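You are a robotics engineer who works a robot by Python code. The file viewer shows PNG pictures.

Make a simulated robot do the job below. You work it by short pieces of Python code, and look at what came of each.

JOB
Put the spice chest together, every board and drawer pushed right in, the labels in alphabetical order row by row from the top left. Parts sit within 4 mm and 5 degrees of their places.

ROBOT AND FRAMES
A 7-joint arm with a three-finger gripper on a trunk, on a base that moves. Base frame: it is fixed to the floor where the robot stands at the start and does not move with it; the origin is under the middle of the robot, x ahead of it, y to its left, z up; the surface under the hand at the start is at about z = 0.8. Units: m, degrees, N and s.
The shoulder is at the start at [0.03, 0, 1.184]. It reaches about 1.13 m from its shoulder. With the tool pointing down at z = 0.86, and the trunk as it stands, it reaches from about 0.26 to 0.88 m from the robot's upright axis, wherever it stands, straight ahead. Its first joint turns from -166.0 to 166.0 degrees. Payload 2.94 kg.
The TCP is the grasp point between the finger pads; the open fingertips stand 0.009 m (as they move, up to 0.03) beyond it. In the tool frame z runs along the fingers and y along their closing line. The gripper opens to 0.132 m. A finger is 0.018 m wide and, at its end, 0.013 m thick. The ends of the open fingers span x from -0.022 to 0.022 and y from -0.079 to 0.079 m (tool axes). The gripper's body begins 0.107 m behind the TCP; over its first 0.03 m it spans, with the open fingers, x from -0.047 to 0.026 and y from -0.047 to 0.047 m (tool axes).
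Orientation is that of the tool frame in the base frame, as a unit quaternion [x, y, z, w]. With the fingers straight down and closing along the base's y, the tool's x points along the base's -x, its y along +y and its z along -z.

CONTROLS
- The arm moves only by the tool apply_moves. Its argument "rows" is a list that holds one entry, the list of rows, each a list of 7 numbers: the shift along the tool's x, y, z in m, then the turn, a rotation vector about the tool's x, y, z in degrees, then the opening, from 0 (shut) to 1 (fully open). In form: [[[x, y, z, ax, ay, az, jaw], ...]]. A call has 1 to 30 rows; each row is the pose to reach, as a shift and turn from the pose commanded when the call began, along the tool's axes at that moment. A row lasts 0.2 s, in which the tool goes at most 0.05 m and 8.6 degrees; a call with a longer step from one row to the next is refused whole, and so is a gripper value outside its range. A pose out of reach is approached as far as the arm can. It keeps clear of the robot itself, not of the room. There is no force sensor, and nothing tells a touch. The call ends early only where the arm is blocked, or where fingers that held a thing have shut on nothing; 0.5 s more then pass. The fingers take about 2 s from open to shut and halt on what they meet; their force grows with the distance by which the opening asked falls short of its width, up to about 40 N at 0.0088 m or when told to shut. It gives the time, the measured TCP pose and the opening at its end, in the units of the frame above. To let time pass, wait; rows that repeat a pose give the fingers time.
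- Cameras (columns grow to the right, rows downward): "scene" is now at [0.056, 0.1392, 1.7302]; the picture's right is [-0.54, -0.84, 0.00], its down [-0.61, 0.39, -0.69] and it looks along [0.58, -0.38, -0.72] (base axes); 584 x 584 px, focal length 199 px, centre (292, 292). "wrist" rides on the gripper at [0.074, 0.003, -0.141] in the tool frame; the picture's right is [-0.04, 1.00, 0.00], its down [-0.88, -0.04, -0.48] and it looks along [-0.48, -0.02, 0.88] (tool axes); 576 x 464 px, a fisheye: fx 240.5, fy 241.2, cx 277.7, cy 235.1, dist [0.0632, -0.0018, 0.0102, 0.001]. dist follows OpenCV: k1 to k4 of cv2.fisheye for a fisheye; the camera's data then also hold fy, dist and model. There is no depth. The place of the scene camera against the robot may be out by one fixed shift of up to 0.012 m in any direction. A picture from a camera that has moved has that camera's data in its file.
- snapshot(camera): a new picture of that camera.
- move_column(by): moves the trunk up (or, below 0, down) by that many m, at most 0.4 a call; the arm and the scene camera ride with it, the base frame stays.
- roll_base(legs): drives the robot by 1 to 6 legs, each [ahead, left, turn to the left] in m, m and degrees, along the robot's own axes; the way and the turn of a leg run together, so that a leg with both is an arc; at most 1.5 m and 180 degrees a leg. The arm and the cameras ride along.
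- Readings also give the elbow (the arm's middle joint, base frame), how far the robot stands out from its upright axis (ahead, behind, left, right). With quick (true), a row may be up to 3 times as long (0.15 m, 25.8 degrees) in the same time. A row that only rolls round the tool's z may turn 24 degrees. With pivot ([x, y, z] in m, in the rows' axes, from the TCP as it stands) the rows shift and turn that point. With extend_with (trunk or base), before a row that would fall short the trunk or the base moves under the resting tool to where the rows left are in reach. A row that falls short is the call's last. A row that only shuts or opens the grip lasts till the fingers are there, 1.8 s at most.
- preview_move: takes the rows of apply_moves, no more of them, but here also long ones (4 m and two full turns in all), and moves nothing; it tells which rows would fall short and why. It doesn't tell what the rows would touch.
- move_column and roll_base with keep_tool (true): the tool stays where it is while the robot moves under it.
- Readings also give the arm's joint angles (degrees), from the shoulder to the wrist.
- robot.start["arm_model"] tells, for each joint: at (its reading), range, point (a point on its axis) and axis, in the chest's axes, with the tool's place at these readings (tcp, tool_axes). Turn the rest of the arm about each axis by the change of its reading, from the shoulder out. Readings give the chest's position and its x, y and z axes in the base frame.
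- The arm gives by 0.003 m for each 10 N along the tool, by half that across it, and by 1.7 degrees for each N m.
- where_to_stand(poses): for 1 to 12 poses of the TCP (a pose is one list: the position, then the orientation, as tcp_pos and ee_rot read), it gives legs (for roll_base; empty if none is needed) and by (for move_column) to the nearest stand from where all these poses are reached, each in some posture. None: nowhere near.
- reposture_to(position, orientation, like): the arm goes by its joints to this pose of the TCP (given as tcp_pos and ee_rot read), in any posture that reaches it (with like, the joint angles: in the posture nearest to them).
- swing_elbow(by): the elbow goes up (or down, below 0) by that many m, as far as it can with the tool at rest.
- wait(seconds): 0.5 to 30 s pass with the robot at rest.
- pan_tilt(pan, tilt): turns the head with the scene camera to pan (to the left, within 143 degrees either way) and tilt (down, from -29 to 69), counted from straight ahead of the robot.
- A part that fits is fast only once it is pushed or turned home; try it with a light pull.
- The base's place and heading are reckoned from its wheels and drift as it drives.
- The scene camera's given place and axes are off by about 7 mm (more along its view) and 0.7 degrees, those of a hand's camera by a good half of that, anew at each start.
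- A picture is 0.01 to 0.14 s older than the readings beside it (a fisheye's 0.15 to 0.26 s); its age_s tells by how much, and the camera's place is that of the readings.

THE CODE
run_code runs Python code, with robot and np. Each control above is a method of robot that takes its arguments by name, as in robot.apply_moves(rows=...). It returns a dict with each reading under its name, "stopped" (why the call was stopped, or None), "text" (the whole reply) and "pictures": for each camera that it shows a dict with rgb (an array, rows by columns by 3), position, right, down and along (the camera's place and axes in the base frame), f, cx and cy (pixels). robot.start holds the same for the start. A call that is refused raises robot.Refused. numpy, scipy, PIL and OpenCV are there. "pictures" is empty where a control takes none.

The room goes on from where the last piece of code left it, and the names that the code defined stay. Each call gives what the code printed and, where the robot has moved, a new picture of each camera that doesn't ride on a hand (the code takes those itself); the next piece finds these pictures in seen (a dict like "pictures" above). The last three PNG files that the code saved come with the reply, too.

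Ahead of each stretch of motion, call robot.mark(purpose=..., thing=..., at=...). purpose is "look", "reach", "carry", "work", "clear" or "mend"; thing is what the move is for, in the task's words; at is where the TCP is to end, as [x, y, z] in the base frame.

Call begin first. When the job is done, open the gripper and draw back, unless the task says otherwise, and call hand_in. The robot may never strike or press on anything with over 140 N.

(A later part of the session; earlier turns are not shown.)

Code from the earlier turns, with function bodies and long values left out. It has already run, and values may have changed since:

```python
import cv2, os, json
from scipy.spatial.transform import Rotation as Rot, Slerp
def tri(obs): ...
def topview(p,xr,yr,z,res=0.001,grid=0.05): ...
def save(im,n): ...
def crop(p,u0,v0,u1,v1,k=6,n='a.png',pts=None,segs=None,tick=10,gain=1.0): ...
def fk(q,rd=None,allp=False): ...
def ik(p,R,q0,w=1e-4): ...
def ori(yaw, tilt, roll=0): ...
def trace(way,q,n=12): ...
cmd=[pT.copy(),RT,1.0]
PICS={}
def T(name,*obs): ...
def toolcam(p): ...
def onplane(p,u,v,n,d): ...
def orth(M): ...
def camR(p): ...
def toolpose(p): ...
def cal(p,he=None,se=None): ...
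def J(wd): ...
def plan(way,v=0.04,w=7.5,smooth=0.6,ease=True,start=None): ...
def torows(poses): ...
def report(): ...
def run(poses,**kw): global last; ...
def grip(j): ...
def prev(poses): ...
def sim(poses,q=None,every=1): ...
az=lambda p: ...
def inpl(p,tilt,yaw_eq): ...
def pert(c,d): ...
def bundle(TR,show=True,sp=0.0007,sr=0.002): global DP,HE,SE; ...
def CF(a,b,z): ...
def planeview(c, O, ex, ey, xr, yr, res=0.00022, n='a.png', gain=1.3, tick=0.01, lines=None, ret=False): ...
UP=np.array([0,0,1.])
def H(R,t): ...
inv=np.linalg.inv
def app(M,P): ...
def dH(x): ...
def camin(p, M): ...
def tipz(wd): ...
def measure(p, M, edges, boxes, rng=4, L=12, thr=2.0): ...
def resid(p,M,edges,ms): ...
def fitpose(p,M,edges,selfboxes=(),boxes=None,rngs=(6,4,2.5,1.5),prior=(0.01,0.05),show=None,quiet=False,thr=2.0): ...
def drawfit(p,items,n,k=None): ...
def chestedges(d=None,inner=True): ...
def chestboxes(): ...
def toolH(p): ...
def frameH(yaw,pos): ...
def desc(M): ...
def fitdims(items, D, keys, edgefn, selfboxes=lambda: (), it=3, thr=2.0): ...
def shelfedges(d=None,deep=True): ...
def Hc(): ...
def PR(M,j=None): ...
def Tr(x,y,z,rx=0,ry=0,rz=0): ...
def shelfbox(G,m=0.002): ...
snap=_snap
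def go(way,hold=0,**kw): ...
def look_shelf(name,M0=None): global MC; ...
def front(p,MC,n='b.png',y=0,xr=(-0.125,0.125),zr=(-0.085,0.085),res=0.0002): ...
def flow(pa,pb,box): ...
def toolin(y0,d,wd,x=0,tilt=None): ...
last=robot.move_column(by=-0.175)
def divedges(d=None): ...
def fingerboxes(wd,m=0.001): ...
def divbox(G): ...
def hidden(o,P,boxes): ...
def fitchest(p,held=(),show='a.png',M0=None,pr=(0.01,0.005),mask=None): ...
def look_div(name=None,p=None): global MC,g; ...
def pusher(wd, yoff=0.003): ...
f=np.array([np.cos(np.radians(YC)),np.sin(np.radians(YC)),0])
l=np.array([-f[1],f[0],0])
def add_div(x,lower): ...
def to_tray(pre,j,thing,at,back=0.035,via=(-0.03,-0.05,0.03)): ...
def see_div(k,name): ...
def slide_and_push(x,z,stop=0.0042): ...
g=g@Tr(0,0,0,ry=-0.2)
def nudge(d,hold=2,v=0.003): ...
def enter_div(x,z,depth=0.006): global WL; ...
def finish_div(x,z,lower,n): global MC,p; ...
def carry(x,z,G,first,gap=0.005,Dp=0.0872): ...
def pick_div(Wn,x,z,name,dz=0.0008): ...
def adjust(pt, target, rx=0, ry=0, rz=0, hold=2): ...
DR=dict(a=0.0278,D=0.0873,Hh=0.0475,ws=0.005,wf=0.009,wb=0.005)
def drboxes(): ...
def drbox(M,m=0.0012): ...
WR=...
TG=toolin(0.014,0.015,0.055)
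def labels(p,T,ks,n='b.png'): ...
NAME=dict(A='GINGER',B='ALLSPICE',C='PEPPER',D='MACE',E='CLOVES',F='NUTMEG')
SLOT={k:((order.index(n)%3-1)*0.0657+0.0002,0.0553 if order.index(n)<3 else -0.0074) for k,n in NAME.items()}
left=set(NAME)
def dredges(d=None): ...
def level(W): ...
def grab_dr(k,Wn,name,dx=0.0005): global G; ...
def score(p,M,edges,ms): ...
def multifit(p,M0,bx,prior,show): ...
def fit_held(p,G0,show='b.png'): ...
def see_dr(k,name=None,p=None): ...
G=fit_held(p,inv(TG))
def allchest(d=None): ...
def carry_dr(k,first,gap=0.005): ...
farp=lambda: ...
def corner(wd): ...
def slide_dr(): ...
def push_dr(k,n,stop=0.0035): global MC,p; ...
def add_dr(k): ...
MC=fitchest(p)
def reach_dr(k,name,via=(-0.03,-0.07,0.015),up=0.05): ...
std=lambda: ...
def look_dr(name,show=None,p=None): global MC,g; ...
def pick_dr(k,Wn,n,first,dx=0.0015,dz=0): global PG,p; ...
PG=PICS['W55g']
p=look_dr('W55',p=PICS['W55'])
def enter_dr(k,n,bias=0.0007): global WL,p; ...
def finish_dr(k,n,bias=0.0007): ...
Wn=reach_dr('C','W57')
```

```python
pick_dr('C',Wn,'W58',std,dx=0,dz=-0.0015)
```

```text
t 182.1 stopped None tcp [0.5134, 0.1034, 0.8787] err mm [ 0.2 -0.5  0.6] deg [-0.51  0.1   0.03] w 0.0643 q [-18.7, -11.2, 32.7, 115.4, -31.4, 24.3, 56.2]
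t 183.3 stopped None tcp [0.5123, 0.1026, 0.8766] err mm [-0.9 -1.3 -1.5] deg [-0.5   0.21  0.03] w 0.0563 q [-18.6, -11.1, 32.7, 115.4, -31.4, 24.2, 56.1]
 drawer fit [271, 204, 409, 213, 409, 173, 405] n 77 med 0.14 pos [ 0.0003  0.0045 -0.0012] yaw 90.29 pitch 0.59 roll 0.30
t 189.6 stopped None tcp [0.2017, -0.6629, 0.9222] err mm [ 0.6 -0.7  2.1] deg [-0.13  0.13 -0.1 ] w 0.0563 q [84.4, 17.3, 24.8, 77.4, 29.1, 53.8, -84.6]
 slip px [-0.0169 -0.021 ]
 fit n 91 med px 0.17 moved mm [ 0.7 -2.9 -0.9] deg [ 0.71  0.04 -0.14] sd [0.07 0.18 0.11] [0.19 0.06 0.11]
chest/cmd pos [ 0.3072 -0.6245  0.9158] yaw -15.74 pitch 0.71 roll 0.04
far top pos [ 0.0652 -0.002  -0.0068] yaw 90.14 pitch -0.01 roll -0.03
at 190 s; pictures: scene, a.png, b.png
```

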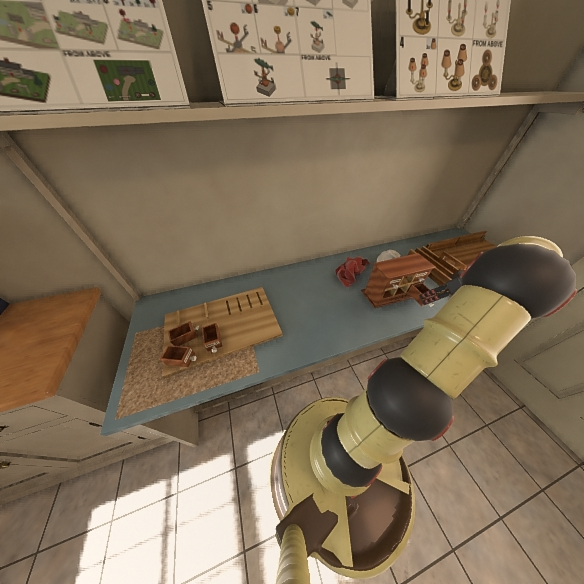

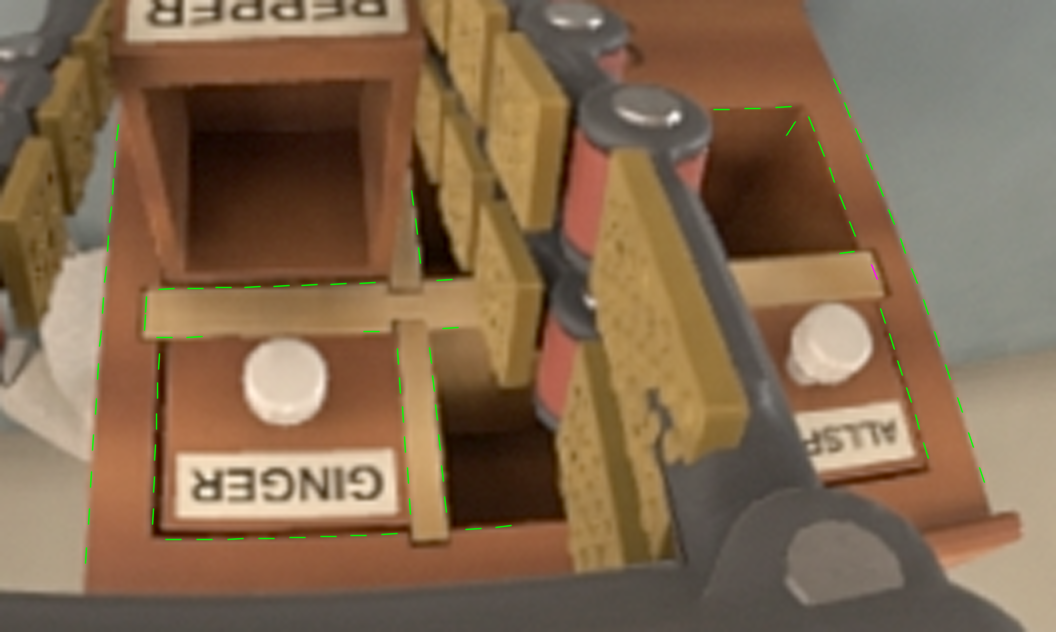

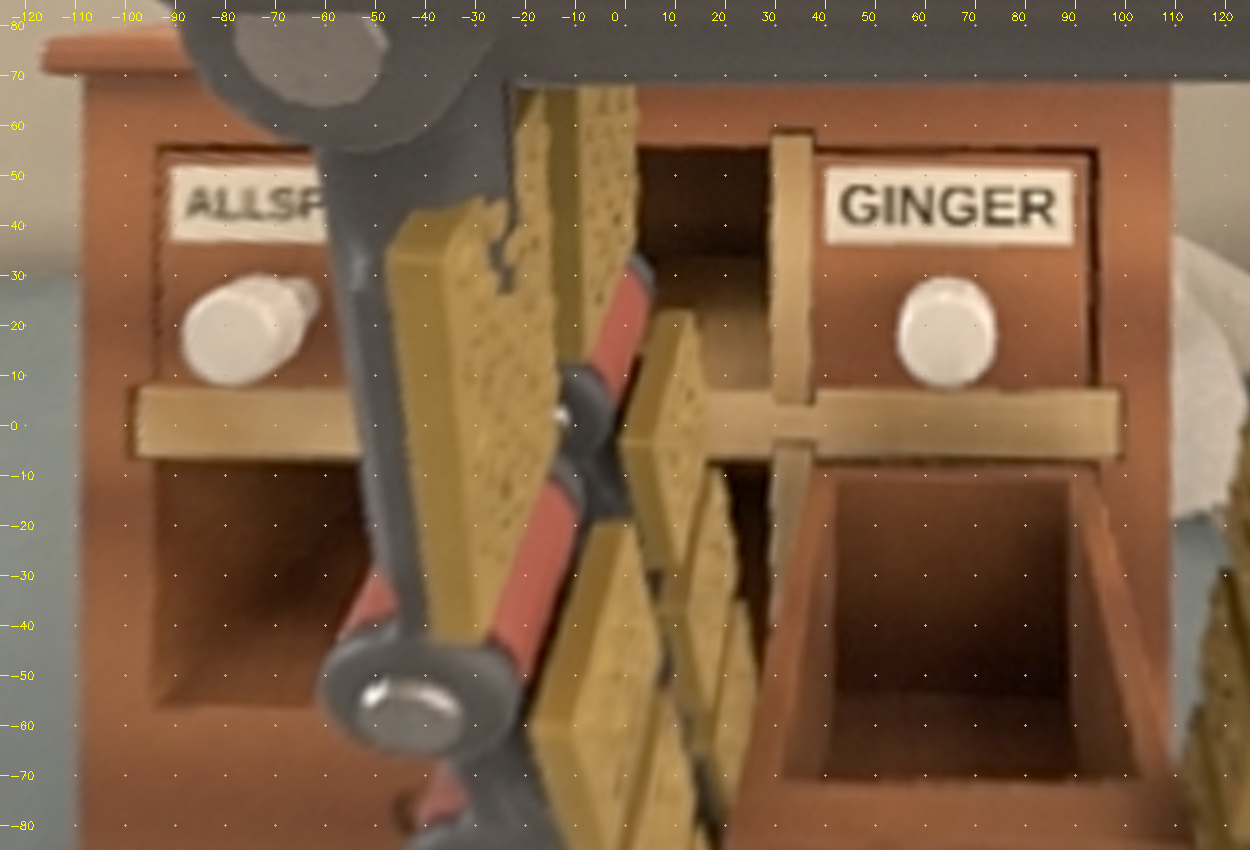

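```python
def enter_dr(k,n,bias=0.0007):
    global p,WL
    x,z=SLOT[k]
    robot.mark(purpose='work',thing=NAME[k]+' drawer',at=(cmd[0]+f*0.052).tolist())
    WL=Hc()@MC; a=farp(); W=lambda y,dz:(cmd[0]-l*(x+bias-a[0])+f*(max(y,a[1]+0.0002)-a[1])+UP*(z+dz-a[2]),None,None)
    run([(W(y,dz)[0],cmd[1],cmd[2]) for y,dz in((-0.0025,0.0001),(-0.0006,-0.0001),(0.002,-0.0003),(0.0055,-0.0003),(0.0055,-0.0003),(0.0055,-0.0003))])
    p=look_dr(n); ok=farp()[1]>0.0032
    if ok: WL=Hc()@MC
    return ok
finish_dr('C','W59',bias=0.0005)
```

```text
t 190.9 stopped None tcp [0.2064, -0.6644, 0.9215] err mm [-1.6  1.   2.6] deg [-0.25  0.26 -0.02] w 0.0563 q [83.9, 17.9, 24.6, 76.8, 28.9, 53.8, -84.0]
 slip px [-0.0114 -0.034 ]
 fit n 86 med px 0.16 moved mm [ 1.1 -1.2 -0.5] deg [ 0.7   0.02 -0.21] sd [0.06 0.17 0.11] [0.17 0.05 0.11]
chest/cmd pos [ 0.3087 -0.6253  0.9162] yaw -15.81 pitch 0.70 roll 0.02
far top pos [ 0.066   0.0039 -0.0086] yaw 90.21 pitch -0.00 roll -0.02
slide 0.05050064632997114 to depth 0.05438959749769647
t 192.4 stopped None tcp [0.2555, -0.6795, 0.9207] err mm [-1.1 -0.5  1.8] deg [-0.24  0.15 -0.13] w 0.0563 q [79.9, 21.1, 23.4, 73.4, 28.1, 53.3, -79.3]
t 193.2 stopped None tcp [0.2558, -0.6799, 0.9208] err mm [-0.8 -0.9  1.9] deg [-0.14  0.25  0.  ] w 0.0664 q [79.8, 21.2, 23.3, 73.2, 28.0, 53.4, -79.2]
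t 195.1 stopped None tcp [0.2087, -0.6668, 0.9001] err mm [-3.2 -0.2  1.8] deg [-0.49 -0.   -0.23] w 0.0304 q [83.7, 18.6, 25.9, 76.9, 29.8, 51.8, -85.2]
t 196.9 stopped None tcp [0.2622, -0.6808, 0.8998] err mm [-1.8  0.4  1.5] deg [-0.    0.04 -0.25] w 0.0304 q [79.4, 22.5, 24.2, 72.8, 28.7, 52.2, -79.7]
 fit n 84 med px 0.09 moved mm [ 1.2  0.7 -1.6] deg [ 0.35 -0.11  0.24] sd [0.09 0.2  0.12] [0.09 0.07 0.1 ]
chest/cmd pos [ 0.3105 -0.626   0.9151] yaw -15.36 pitch 0.35 roll -0.11
pusher pos [ 0.0657  0.0018 -0.0339] yaw 89.71 pitch -0.35 roll 0.11
at 197 s; pictures: scene, a.png, b.png
```

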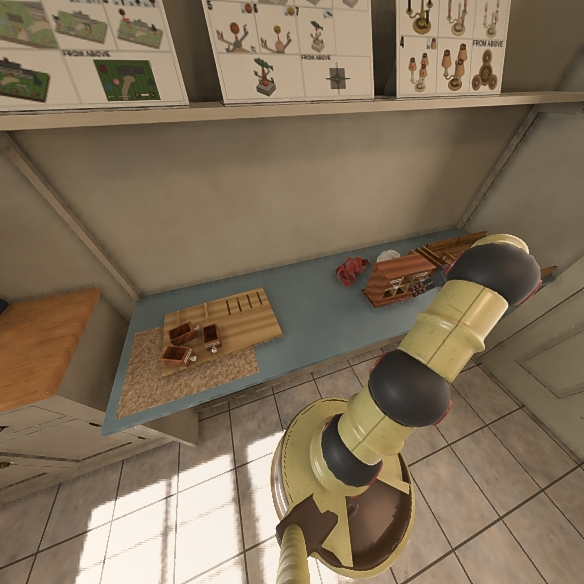

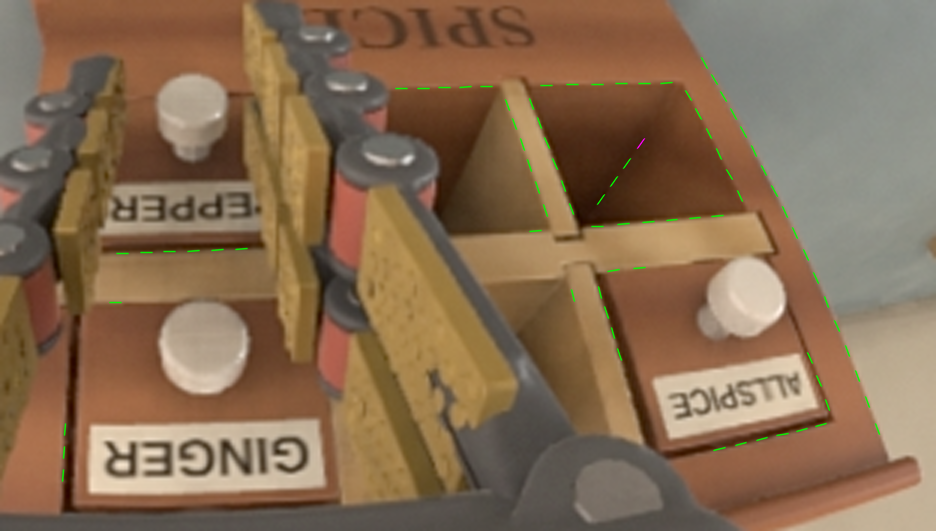

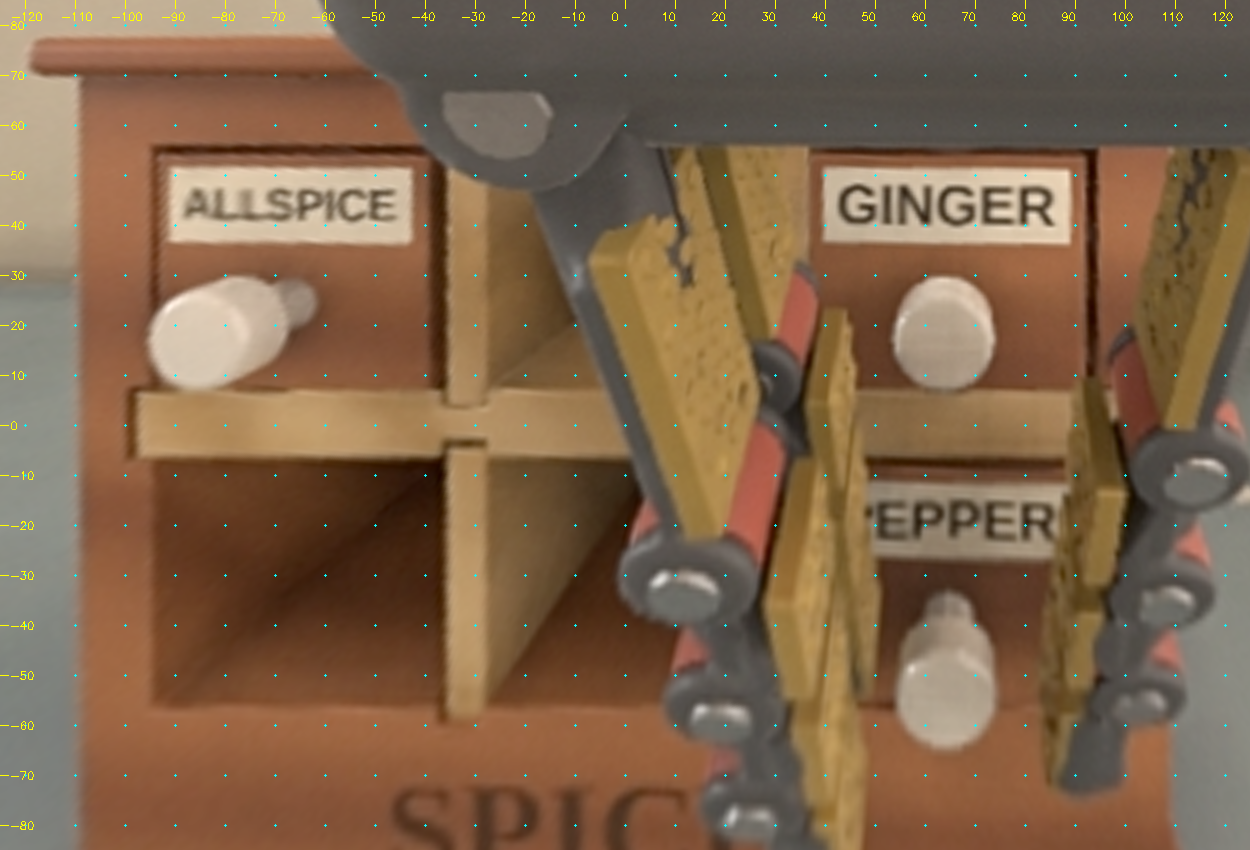

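```python
carry_dr.__defaults__=(0.006,)
WC=frameH(-15.6,[0.3098,-0.6240,0.9162])
WR['D']=WR['D']@Tr(0,-0.002,0)
Wn=reach_dr('D','W60')
```

```text
t 203.1 stopped None tcp [0.5155, 0.181, 0.9247] err mm [-0.2 -1.2  1.2] deg [-0.05  0.17 -0.13] w 0.0629 q [-28.3, -10.6, 31.2, 108.8, -28.3, 34.1, 60.4]
 drawer fit [274, 274, 180, 274, 180, 151, 152] n 55 med 0.16 pos [ 0.0003 -0.0001 -0.0012] yaw 89.67 pitch 0.59 roll -0.06
D pos [0.5359 0.1801 0.8658] yaw -11.03 pitch 0.59 roll -0.06
at 203 s; pictures: scene, a.png, b.png
```

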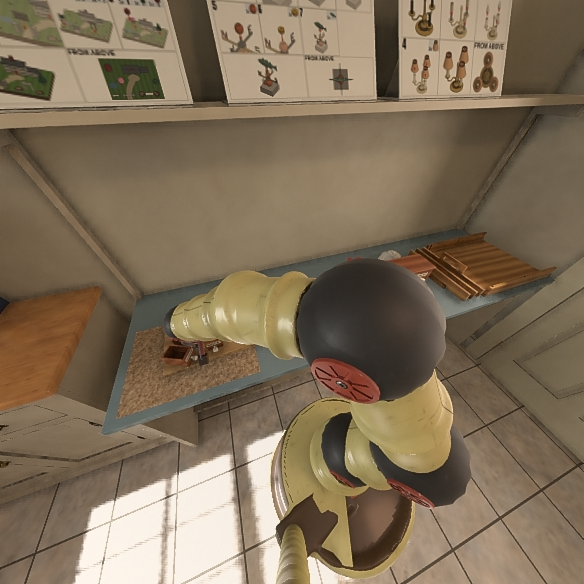

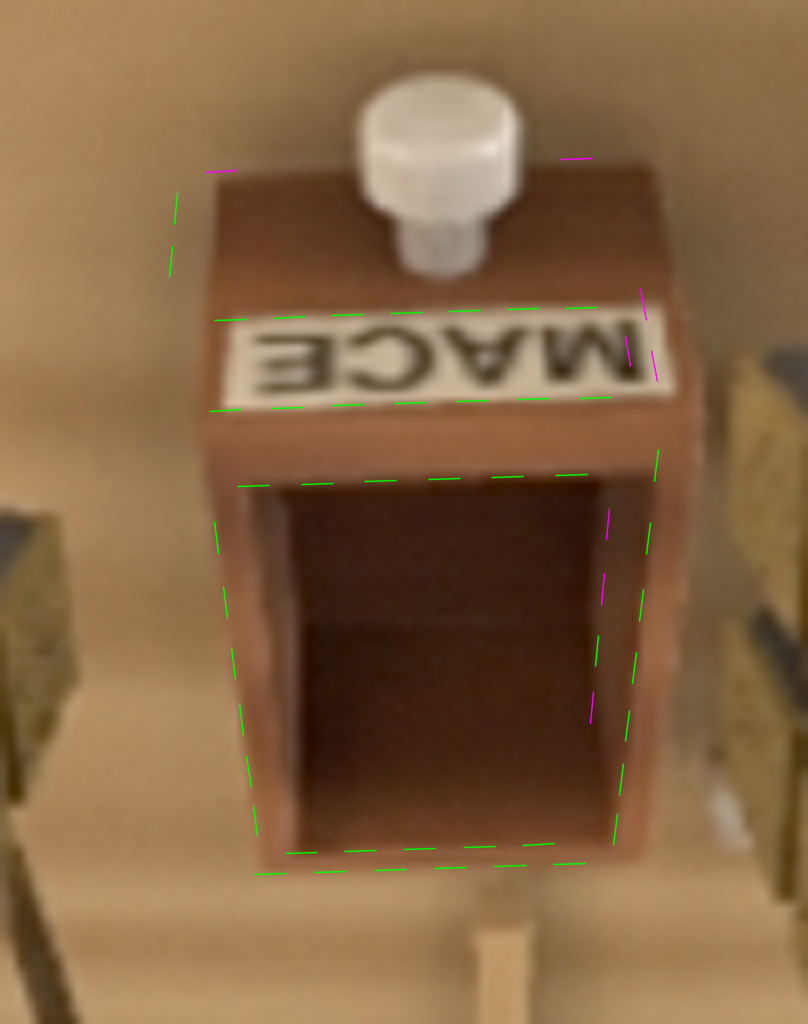

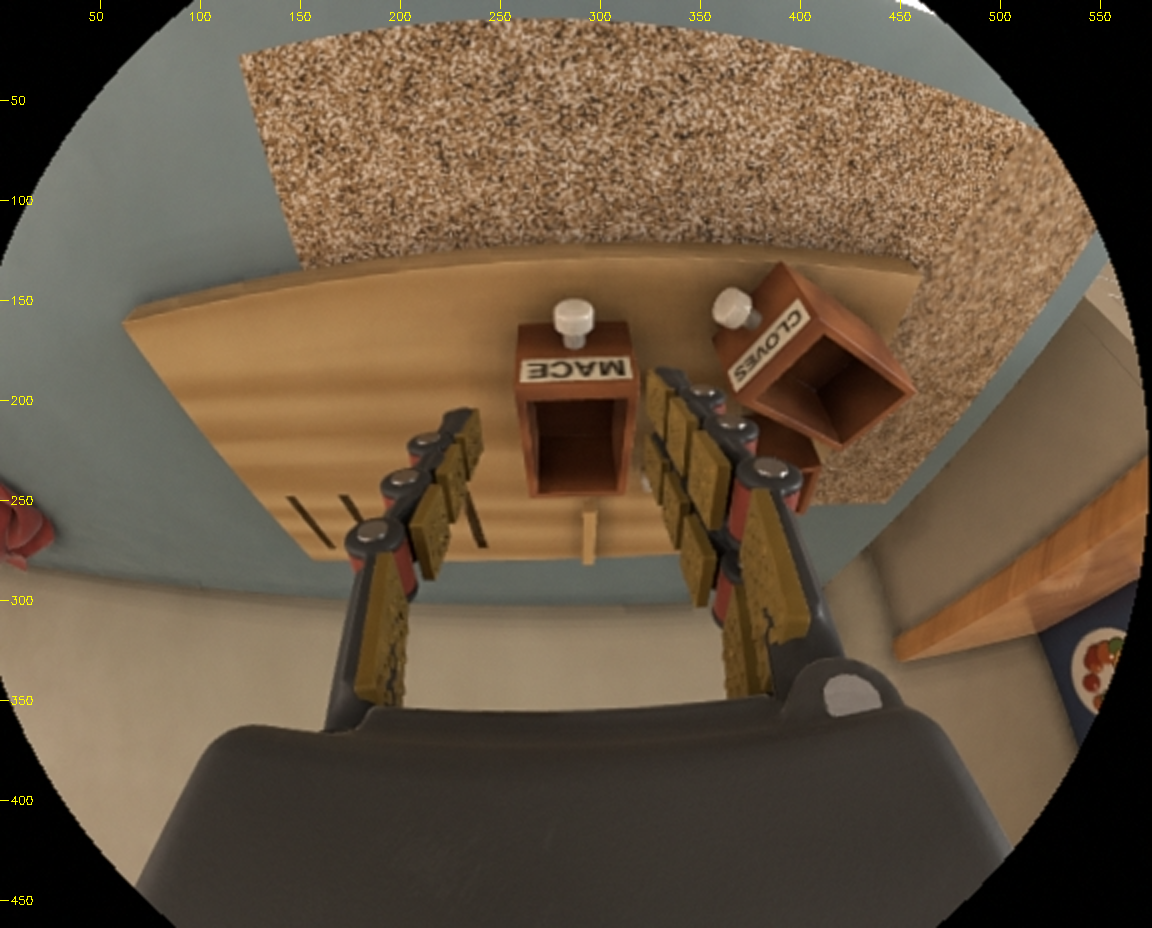

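```python
_multifit=multifit
def multifit(p,M0,bx,prior,show):
    M1=_multifit(p,M0,bx,prior,None); res=[]; d=(inv(M0)@M1)[:3,3]
    for dx in(-0.008,-0.005,-0.0025,0,0.0025,0.005,0.008):
        M,ms=fitpose(p,M0@Tr(d[0]+dx,d[1],d[2]),dredges(),drboxes(),boxes=bx,rngs=(3,2,1.5),prior=prior,quiet=True); res.append((score(p,M,dredges(),ms),M,ms))
    sc,M,ms=max(res,key=lambda r:r[0]); print(' lateral',[int(r[0]) for r in res],desc(inv(M0)@M))
    if show: drawfit(p,[(M,dredges(),ms)],show)
    return M
Wn=see_dr('D',p=PICS['W60']); os.replace('a.png','c.png'); We=see_dr('E',p=PICS['W60'])
```

```text
drawer fit [274, 274, 180, 274, 180, 151, 152] n 55 med 0.16 pos [ 0.0003 -0.0001 -0.0012] yaw 89.67 pitch 0.59 roll -0.06
 lateral [262, 356, 356, 274, 280, 198, 193] pos [-0.0044 -0.0002 -0.001 ] yaw 89.82 pitch 0.61 roll -0.04
D pos [0.5367 0.1847 0.866 ] yaw -10.88 pitch 0.61 roll -0.04
 drawer fit [394, 394, 265, 394, 267, 243, 184] n 74 med 0.17 pos [-0.0009  0.0004 -0.0018] yaw 90.45 pitch 0.51 roll -0.35
 lateral [289, 292, 394, 394, 286, 286, 294] pos [-0.0009  0.0004 -0.0019] yaw 90.45 pitch 0.52 roll -0.34
E pos [0.5416 0.2723 0.8651] yaw 50.55 pitch 0.52 roll -0.34
at 203 s; pictures: c.png, a.png
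```

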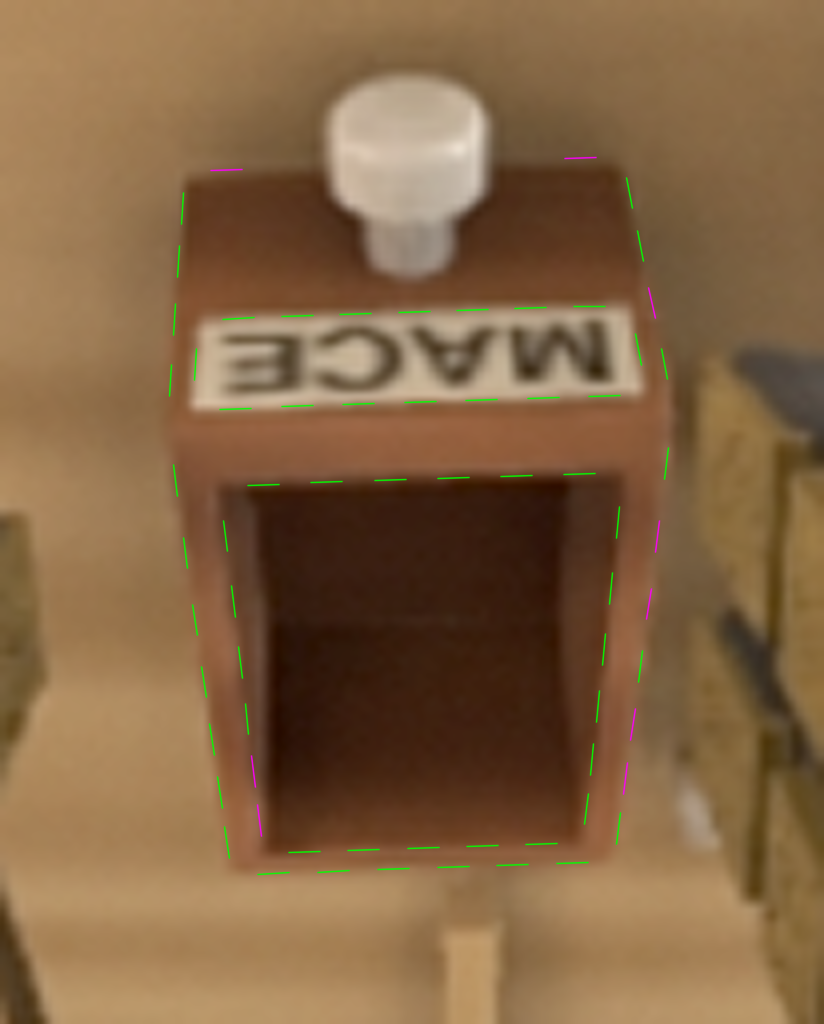

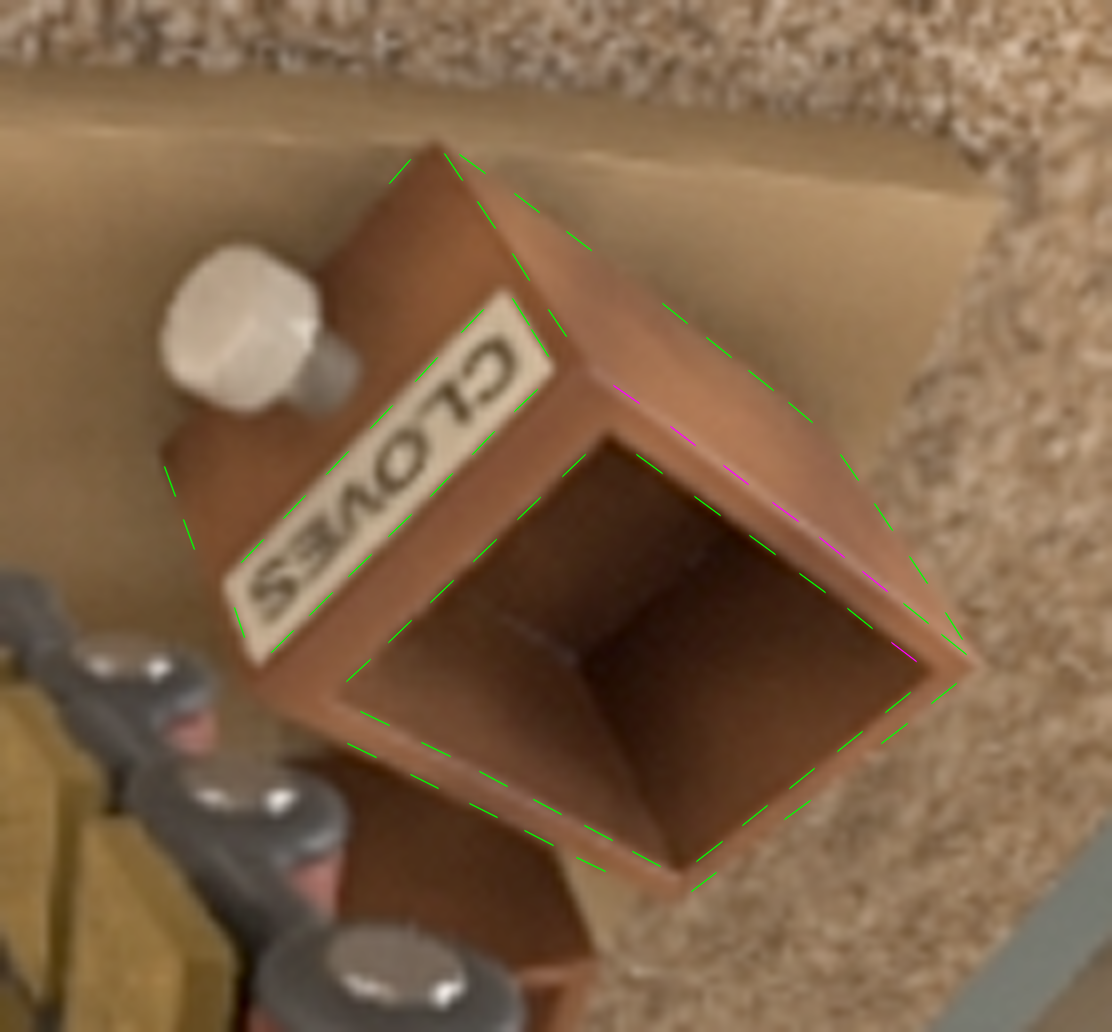

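```python
WR['E']=level(We)
def grab_dr(k,Wn,name,dx=0.0005):
    global G
    Wg=level(Wn)@Tr(dx,0,0)@TG
    go([PR(Wg@Tr(0,0,-0.028)),PR(Wg)],v=0.02,smooth=0.2); grip(J(0.04))
    p=snap(name); G=fit_held(p,inv(TG)@Tr(0,0.002,-0.0015)); crop(p,0,0,576,464,2,'c.png',tick=50); left.discard(k); return p
pick_dr('D',Wn@Tr(0,0.0005,0),'W61',std,dx=0.0005,dz=0)
```

```text
t 204.3 stopped None tcp [0.5373, 0.1828, 0.8765] err mm [-0.1 -1.3 -0.6] deg [-0.05  0.17  0.05] w 0.0629 q [-27.3, -6.2, 34.8, 106.1, -32.4, 29.1, 64.3]
t 205.5 stopped None tcp [0.5373, 0.1837, 0.8766] err mm [-0.1 -0.4 -0.5] deg [-0.05  0.17  0.05] w 0.0568 q [-27.2, -6.1, 34.8, 106.0, -32.4, 29.1, 64.3]
 drawer fit [414, 192, 418, 192, 414, 147, 268] n 82 med 0.15 pos [ 0.0002 -0.0011  0.0017] yaw 90.02 pitch 0.74 roll -0.02
 lateral [244, 280, 301, 418, 317, 295, 285] pos [ 0.0002 -0.0011  0.0017] yaw 90.02 pitch 0.73 roll -0.02
t 211.7 stopped None tcp [0.2367, -0.5338, 0.9189] err mm [-1.8  2.1  0.7] deg [-0.1   0.05  0.07] w 0.0568 q [79.1, 1.4, 29.5, 96.1, 31.7, 45.7, -84.5]
 slip px [-0.0702 -0.0922]
 fit n 83 med px 0.15 moved mm [-1.3 -0.9  0.8] deg [0.59 0.1  0.28] sd [0.08 0.21 0.1 ] [0.21 0.06 0.12]
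chest/cmd pos [ 0.3093 -0.6225  0.917 ] yaw -15.32 pitch 0.59 roll 0.10
far top pos [-0.0642 -0.0049 -0.0086] yaw 89.72 pitch 0.11 roll -0.11
at 212 s; pictures: scene, c.png, a.png, b.png
```

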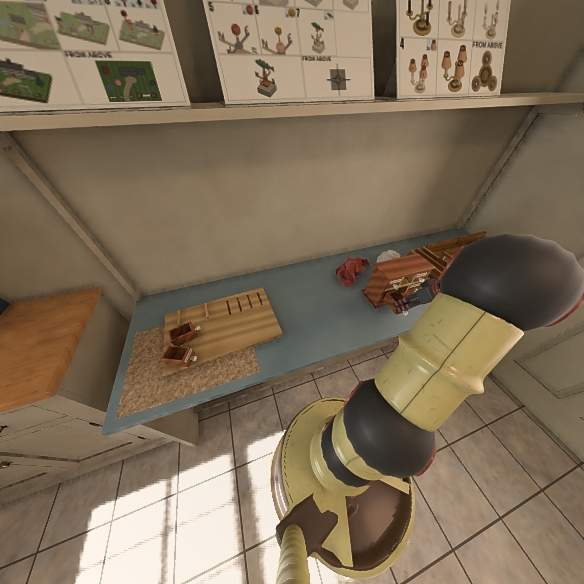

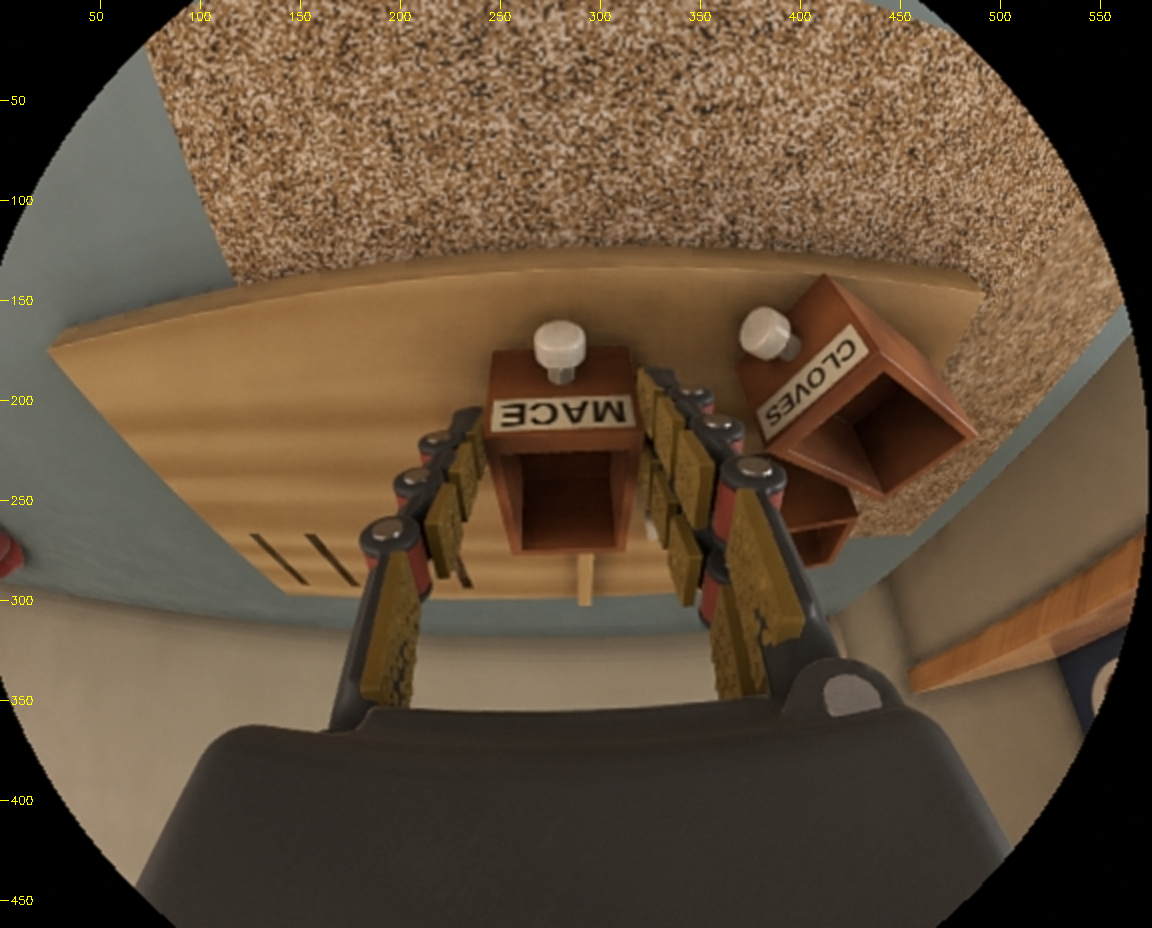

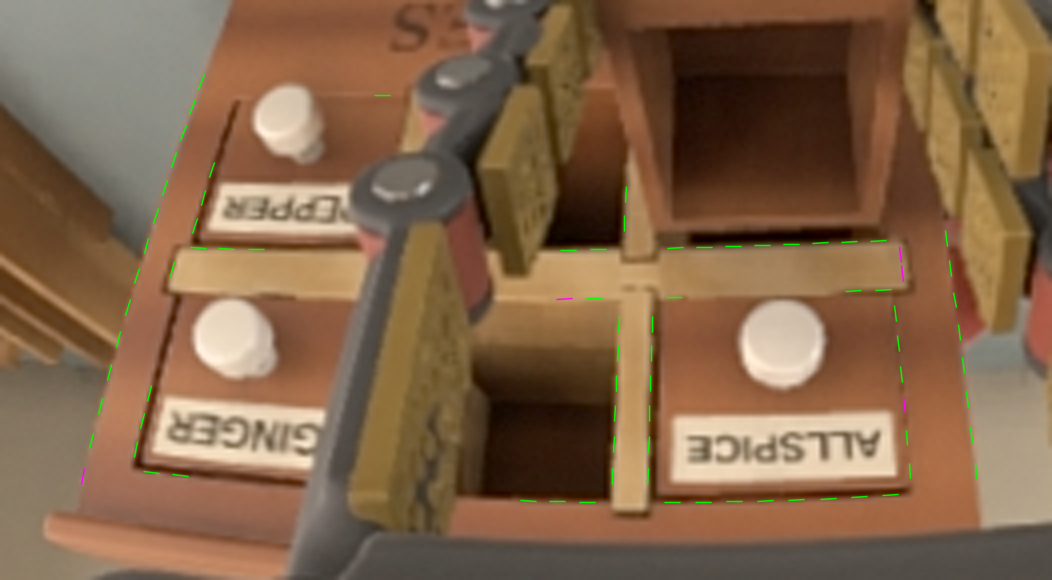

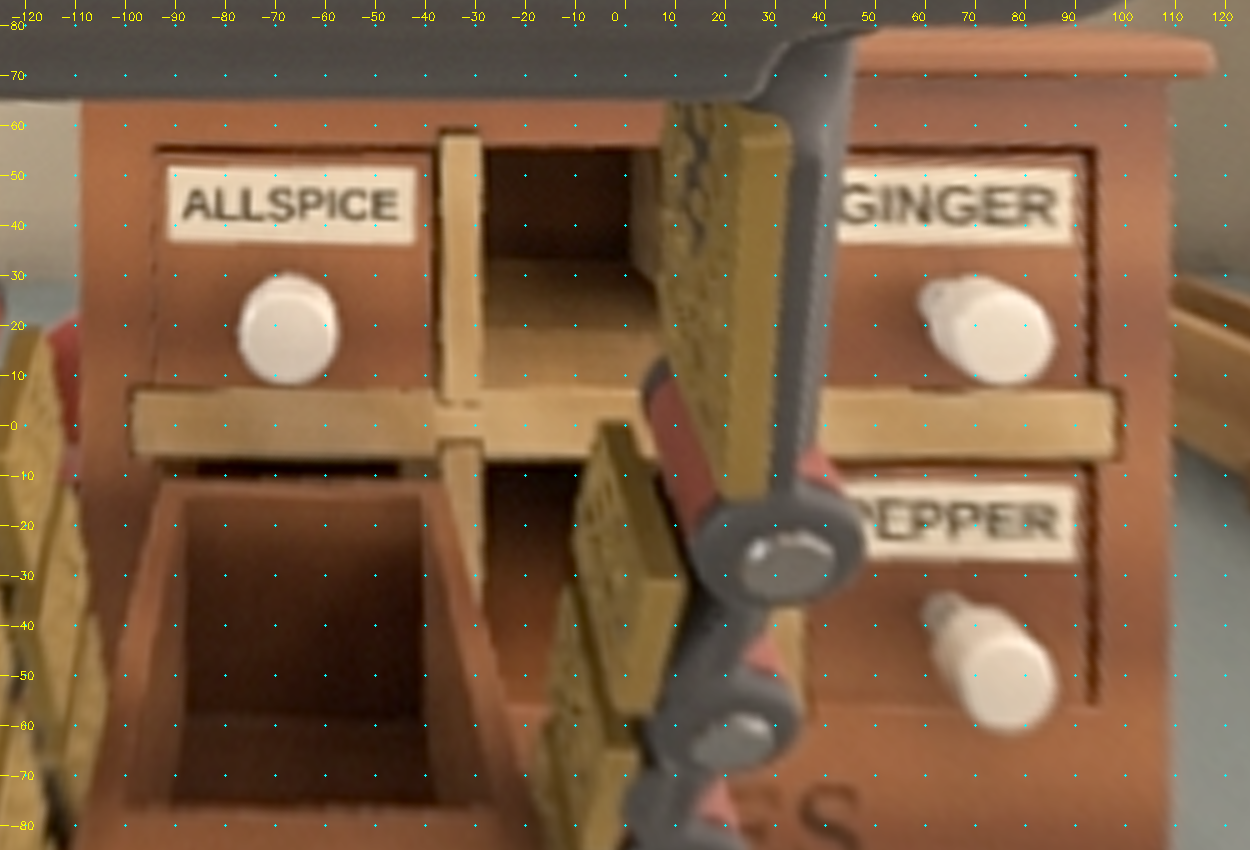

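```python
finish_dr('D','W62',bias=0.0006)
```

```text
t 212.9 stopped None tcp [0.2466, -0.5375, 0.9209] err mm [-2.   0.5  2.1] deg [-0.09  0.28  0.18] w 0.0568 q [78.0, 2.0, 29.2, 95.5, 31.2, 45.6, -83.1]
 slip px [-0.0669 -0.0756]
 fit n 85 med px 0.16 moved mm [0.4 0.8 0.2] deg [0.86 0.21 0.16] sd [0.08 0.24 0.1 ] [0.19 0.06 0.12]
chest/cmd pos [ 0.3105 -0.6246  0.9164] yaw -15.44 pitch 0.86 roll 0.21
far top pos [-0.0665  0.0036 -0.0078] yaw 89.84 pitch -0.16 roll -0.21
slide 0.04719575200541968 to depth 0.0508018875190275
t 214.4 stopped None tcp [0.2922, -0.5504, 0.9203] err mm [-1.9  0.4  1.5] deg [-0.15  0.28 -0.07] w 0.0568 q [73.5, 5.1, 28.3, 92.2, 30.4, 44.5, -78.0]
t 215.3 stopped None tcp [0.2927, -0.5505, 0.9206] err mm [-1.4  0.3  1.8] deg [0.04 0.26 0.09] w 0.0657 q [73.5, 5.2, 28.2, 92.1, 30.3, 44.7, -77.9]
t 217.0 stopped None tcp [0.2477, -0.5388, 0.9004] err mm [-1.4  0.6  1.9] deg [-0.02  0.3  -0.02] w 0.0302 q [78.0, 2.9, 30.6, 95.3, 32.6, 43.8, -84.8]
t 218.8 stopped None tcp [0.2977, -0.5534, 0.8995] err mm [-3.6  0.6  1. ] deg [0.18 0.27 0.14] w 0.0302 q [73.0, 6.6, 29.4, 91.5, 31.2, 42.9, -78.9]
 fit n 89 med px 0.2 moved mm [-0.6  2.7 -0.5] deg [ 0.91 -0.11 -0.32] sd [0.19 0.3  0.17] [0.12 0.08 0.11]
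chest/cmd pos [ 0.3126 -0.6241  0.9157] yaw -15.92 pitch 0.92 roll -0.11
pusher pos [-0.0646  0.0015 -0.034 ] yaw 90.27 pitch -0.91 roll 0.12
at 219 s; pictures: scene, a.png, b.png
```

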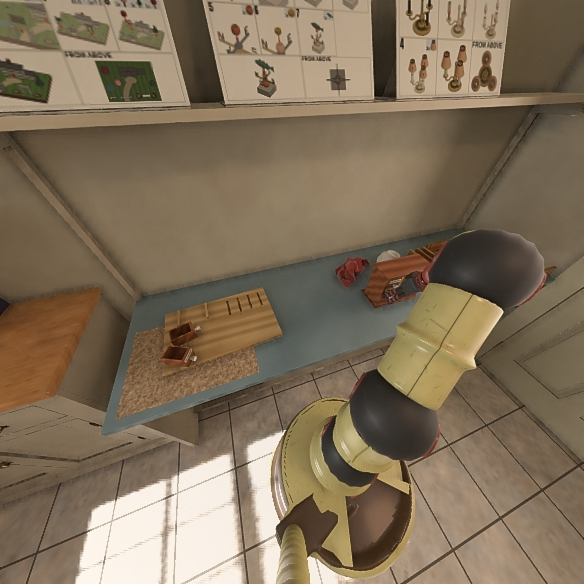

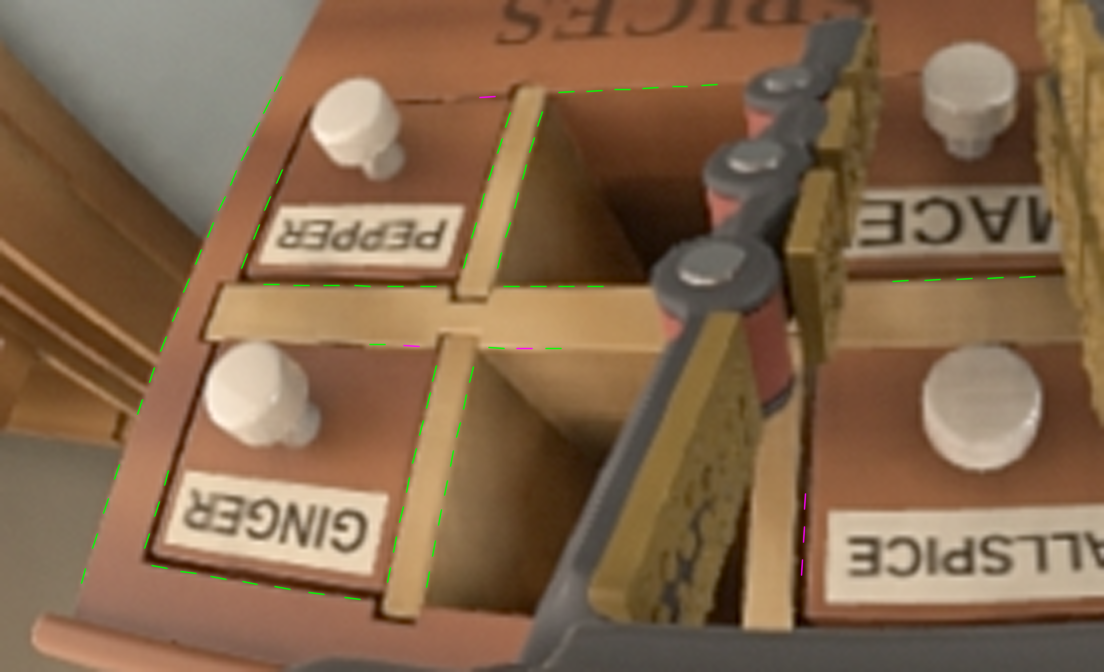

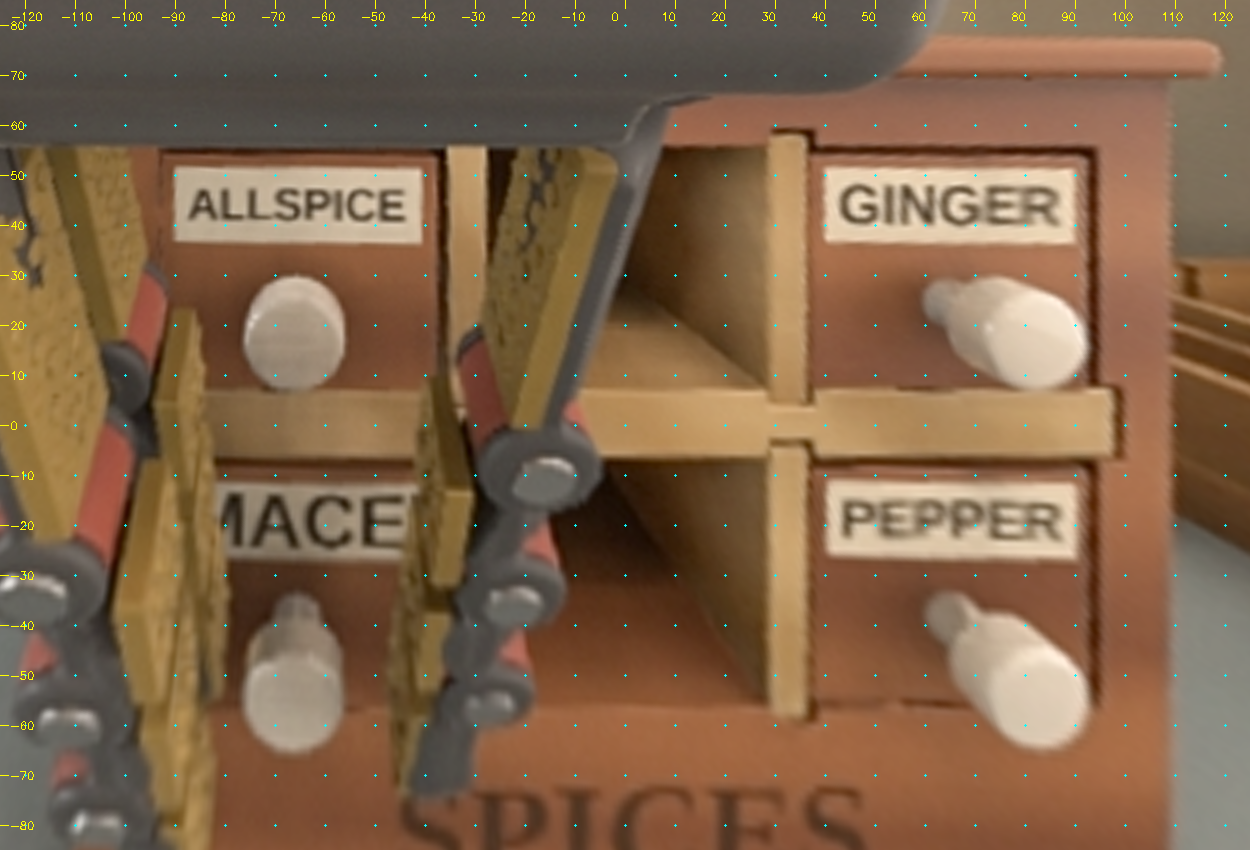

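```python
WC=frameH(-15.6,[0.3096,-0.6237,0.9168])
pre=WR['E']@TG@Tr(0,0,-0.05)
ps=plan([(cmd[0]-f*0.04,None,None),(app(WC,[-0.17,-0.088,0.01]),None,None),(pre[:3,3]+[-0.02,-0.08,0.015],Rot.from_matrix(pre[:3,:3]),None),PR(pre)],v=0.045,smooth=0.4); sim(ps,every=3); prev(ps)
def reach_dr(k,name,via=(-0.03,-0.07,0.015),up=0.05):
    to_tray(WR[k]@Tr(0,-0.001,0)@TG@Tr(0,0,-up),J(0.068),NAME[k]+' drawer',(WR[k]@TG)[:3,3],back=0.05,via=via)
    W=see_dr(k,name); crop(PICS[name],0,0,576,464,2,'b.png',tick=50); return W
Wn=reach_dr('E','W63',via=(-0.02,-0.08,0.015))
```

```text
[ 0.281 -0.547  0.899] [ 74.   5.  30.  93.  32.  42. -81.] 0.0
[ 0.274 -0.433  0.926] [ 71. -10.  31. 109.  32.  41. -79.] 0.0
[ 0.321 -0.307  0.929] [ 59. -20.  32. 119.  33.  40. -81.] 0.0
[ 0.37  -0.182  0.931] [ 41. -26.  31. 125.  32.  39. -76.] 0.0
[ 0.418 -0.056  0.933] [ 19. -25.  30. 125.  30.  36. -67.] 0.0
[0.467 0.069 0.935] [ -0. -19.  29. 119.  28.  34. -60.] 0.0
[0.513 0.194 0.933] [-15.  -8.  28. 109.  26.  33. -55.] 0.0
[0.529 0.257 0.922] [-22.  -3.  28. 105.  23.  30. -47.] 0.0
21 rows
every row is in reach
t 224.2 stopped None tcp [0.5311, 0.2556, 0.9212] err mm [ 2.4 -1.  -0.4] deg [ 0.1   0.26 -0.04] w 0.0677 q [-21.3, -5.4, 30.0, 104.2, 23.7, 31.2, -47.3]
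 drawer fit [351, 351, 238, 351, 235, 229, 200] n 68 med 0.16 pos [-0.0012 -0.0023  0.0005] yaw 90.29 pitch 0.60 roll -0.11
 lateral [261, 281, 355, 351, 351, 277, 204] pos [-0.0011 -0.0026  0.0009] yaw 90.58 pitch 0.57 roll -0.03
E pos [0.5391 0.271  0.866 ] yaw 51.13 pitch 0.57 roll -0.03
at 224 s; pictures: scene, a.png, b.png
```

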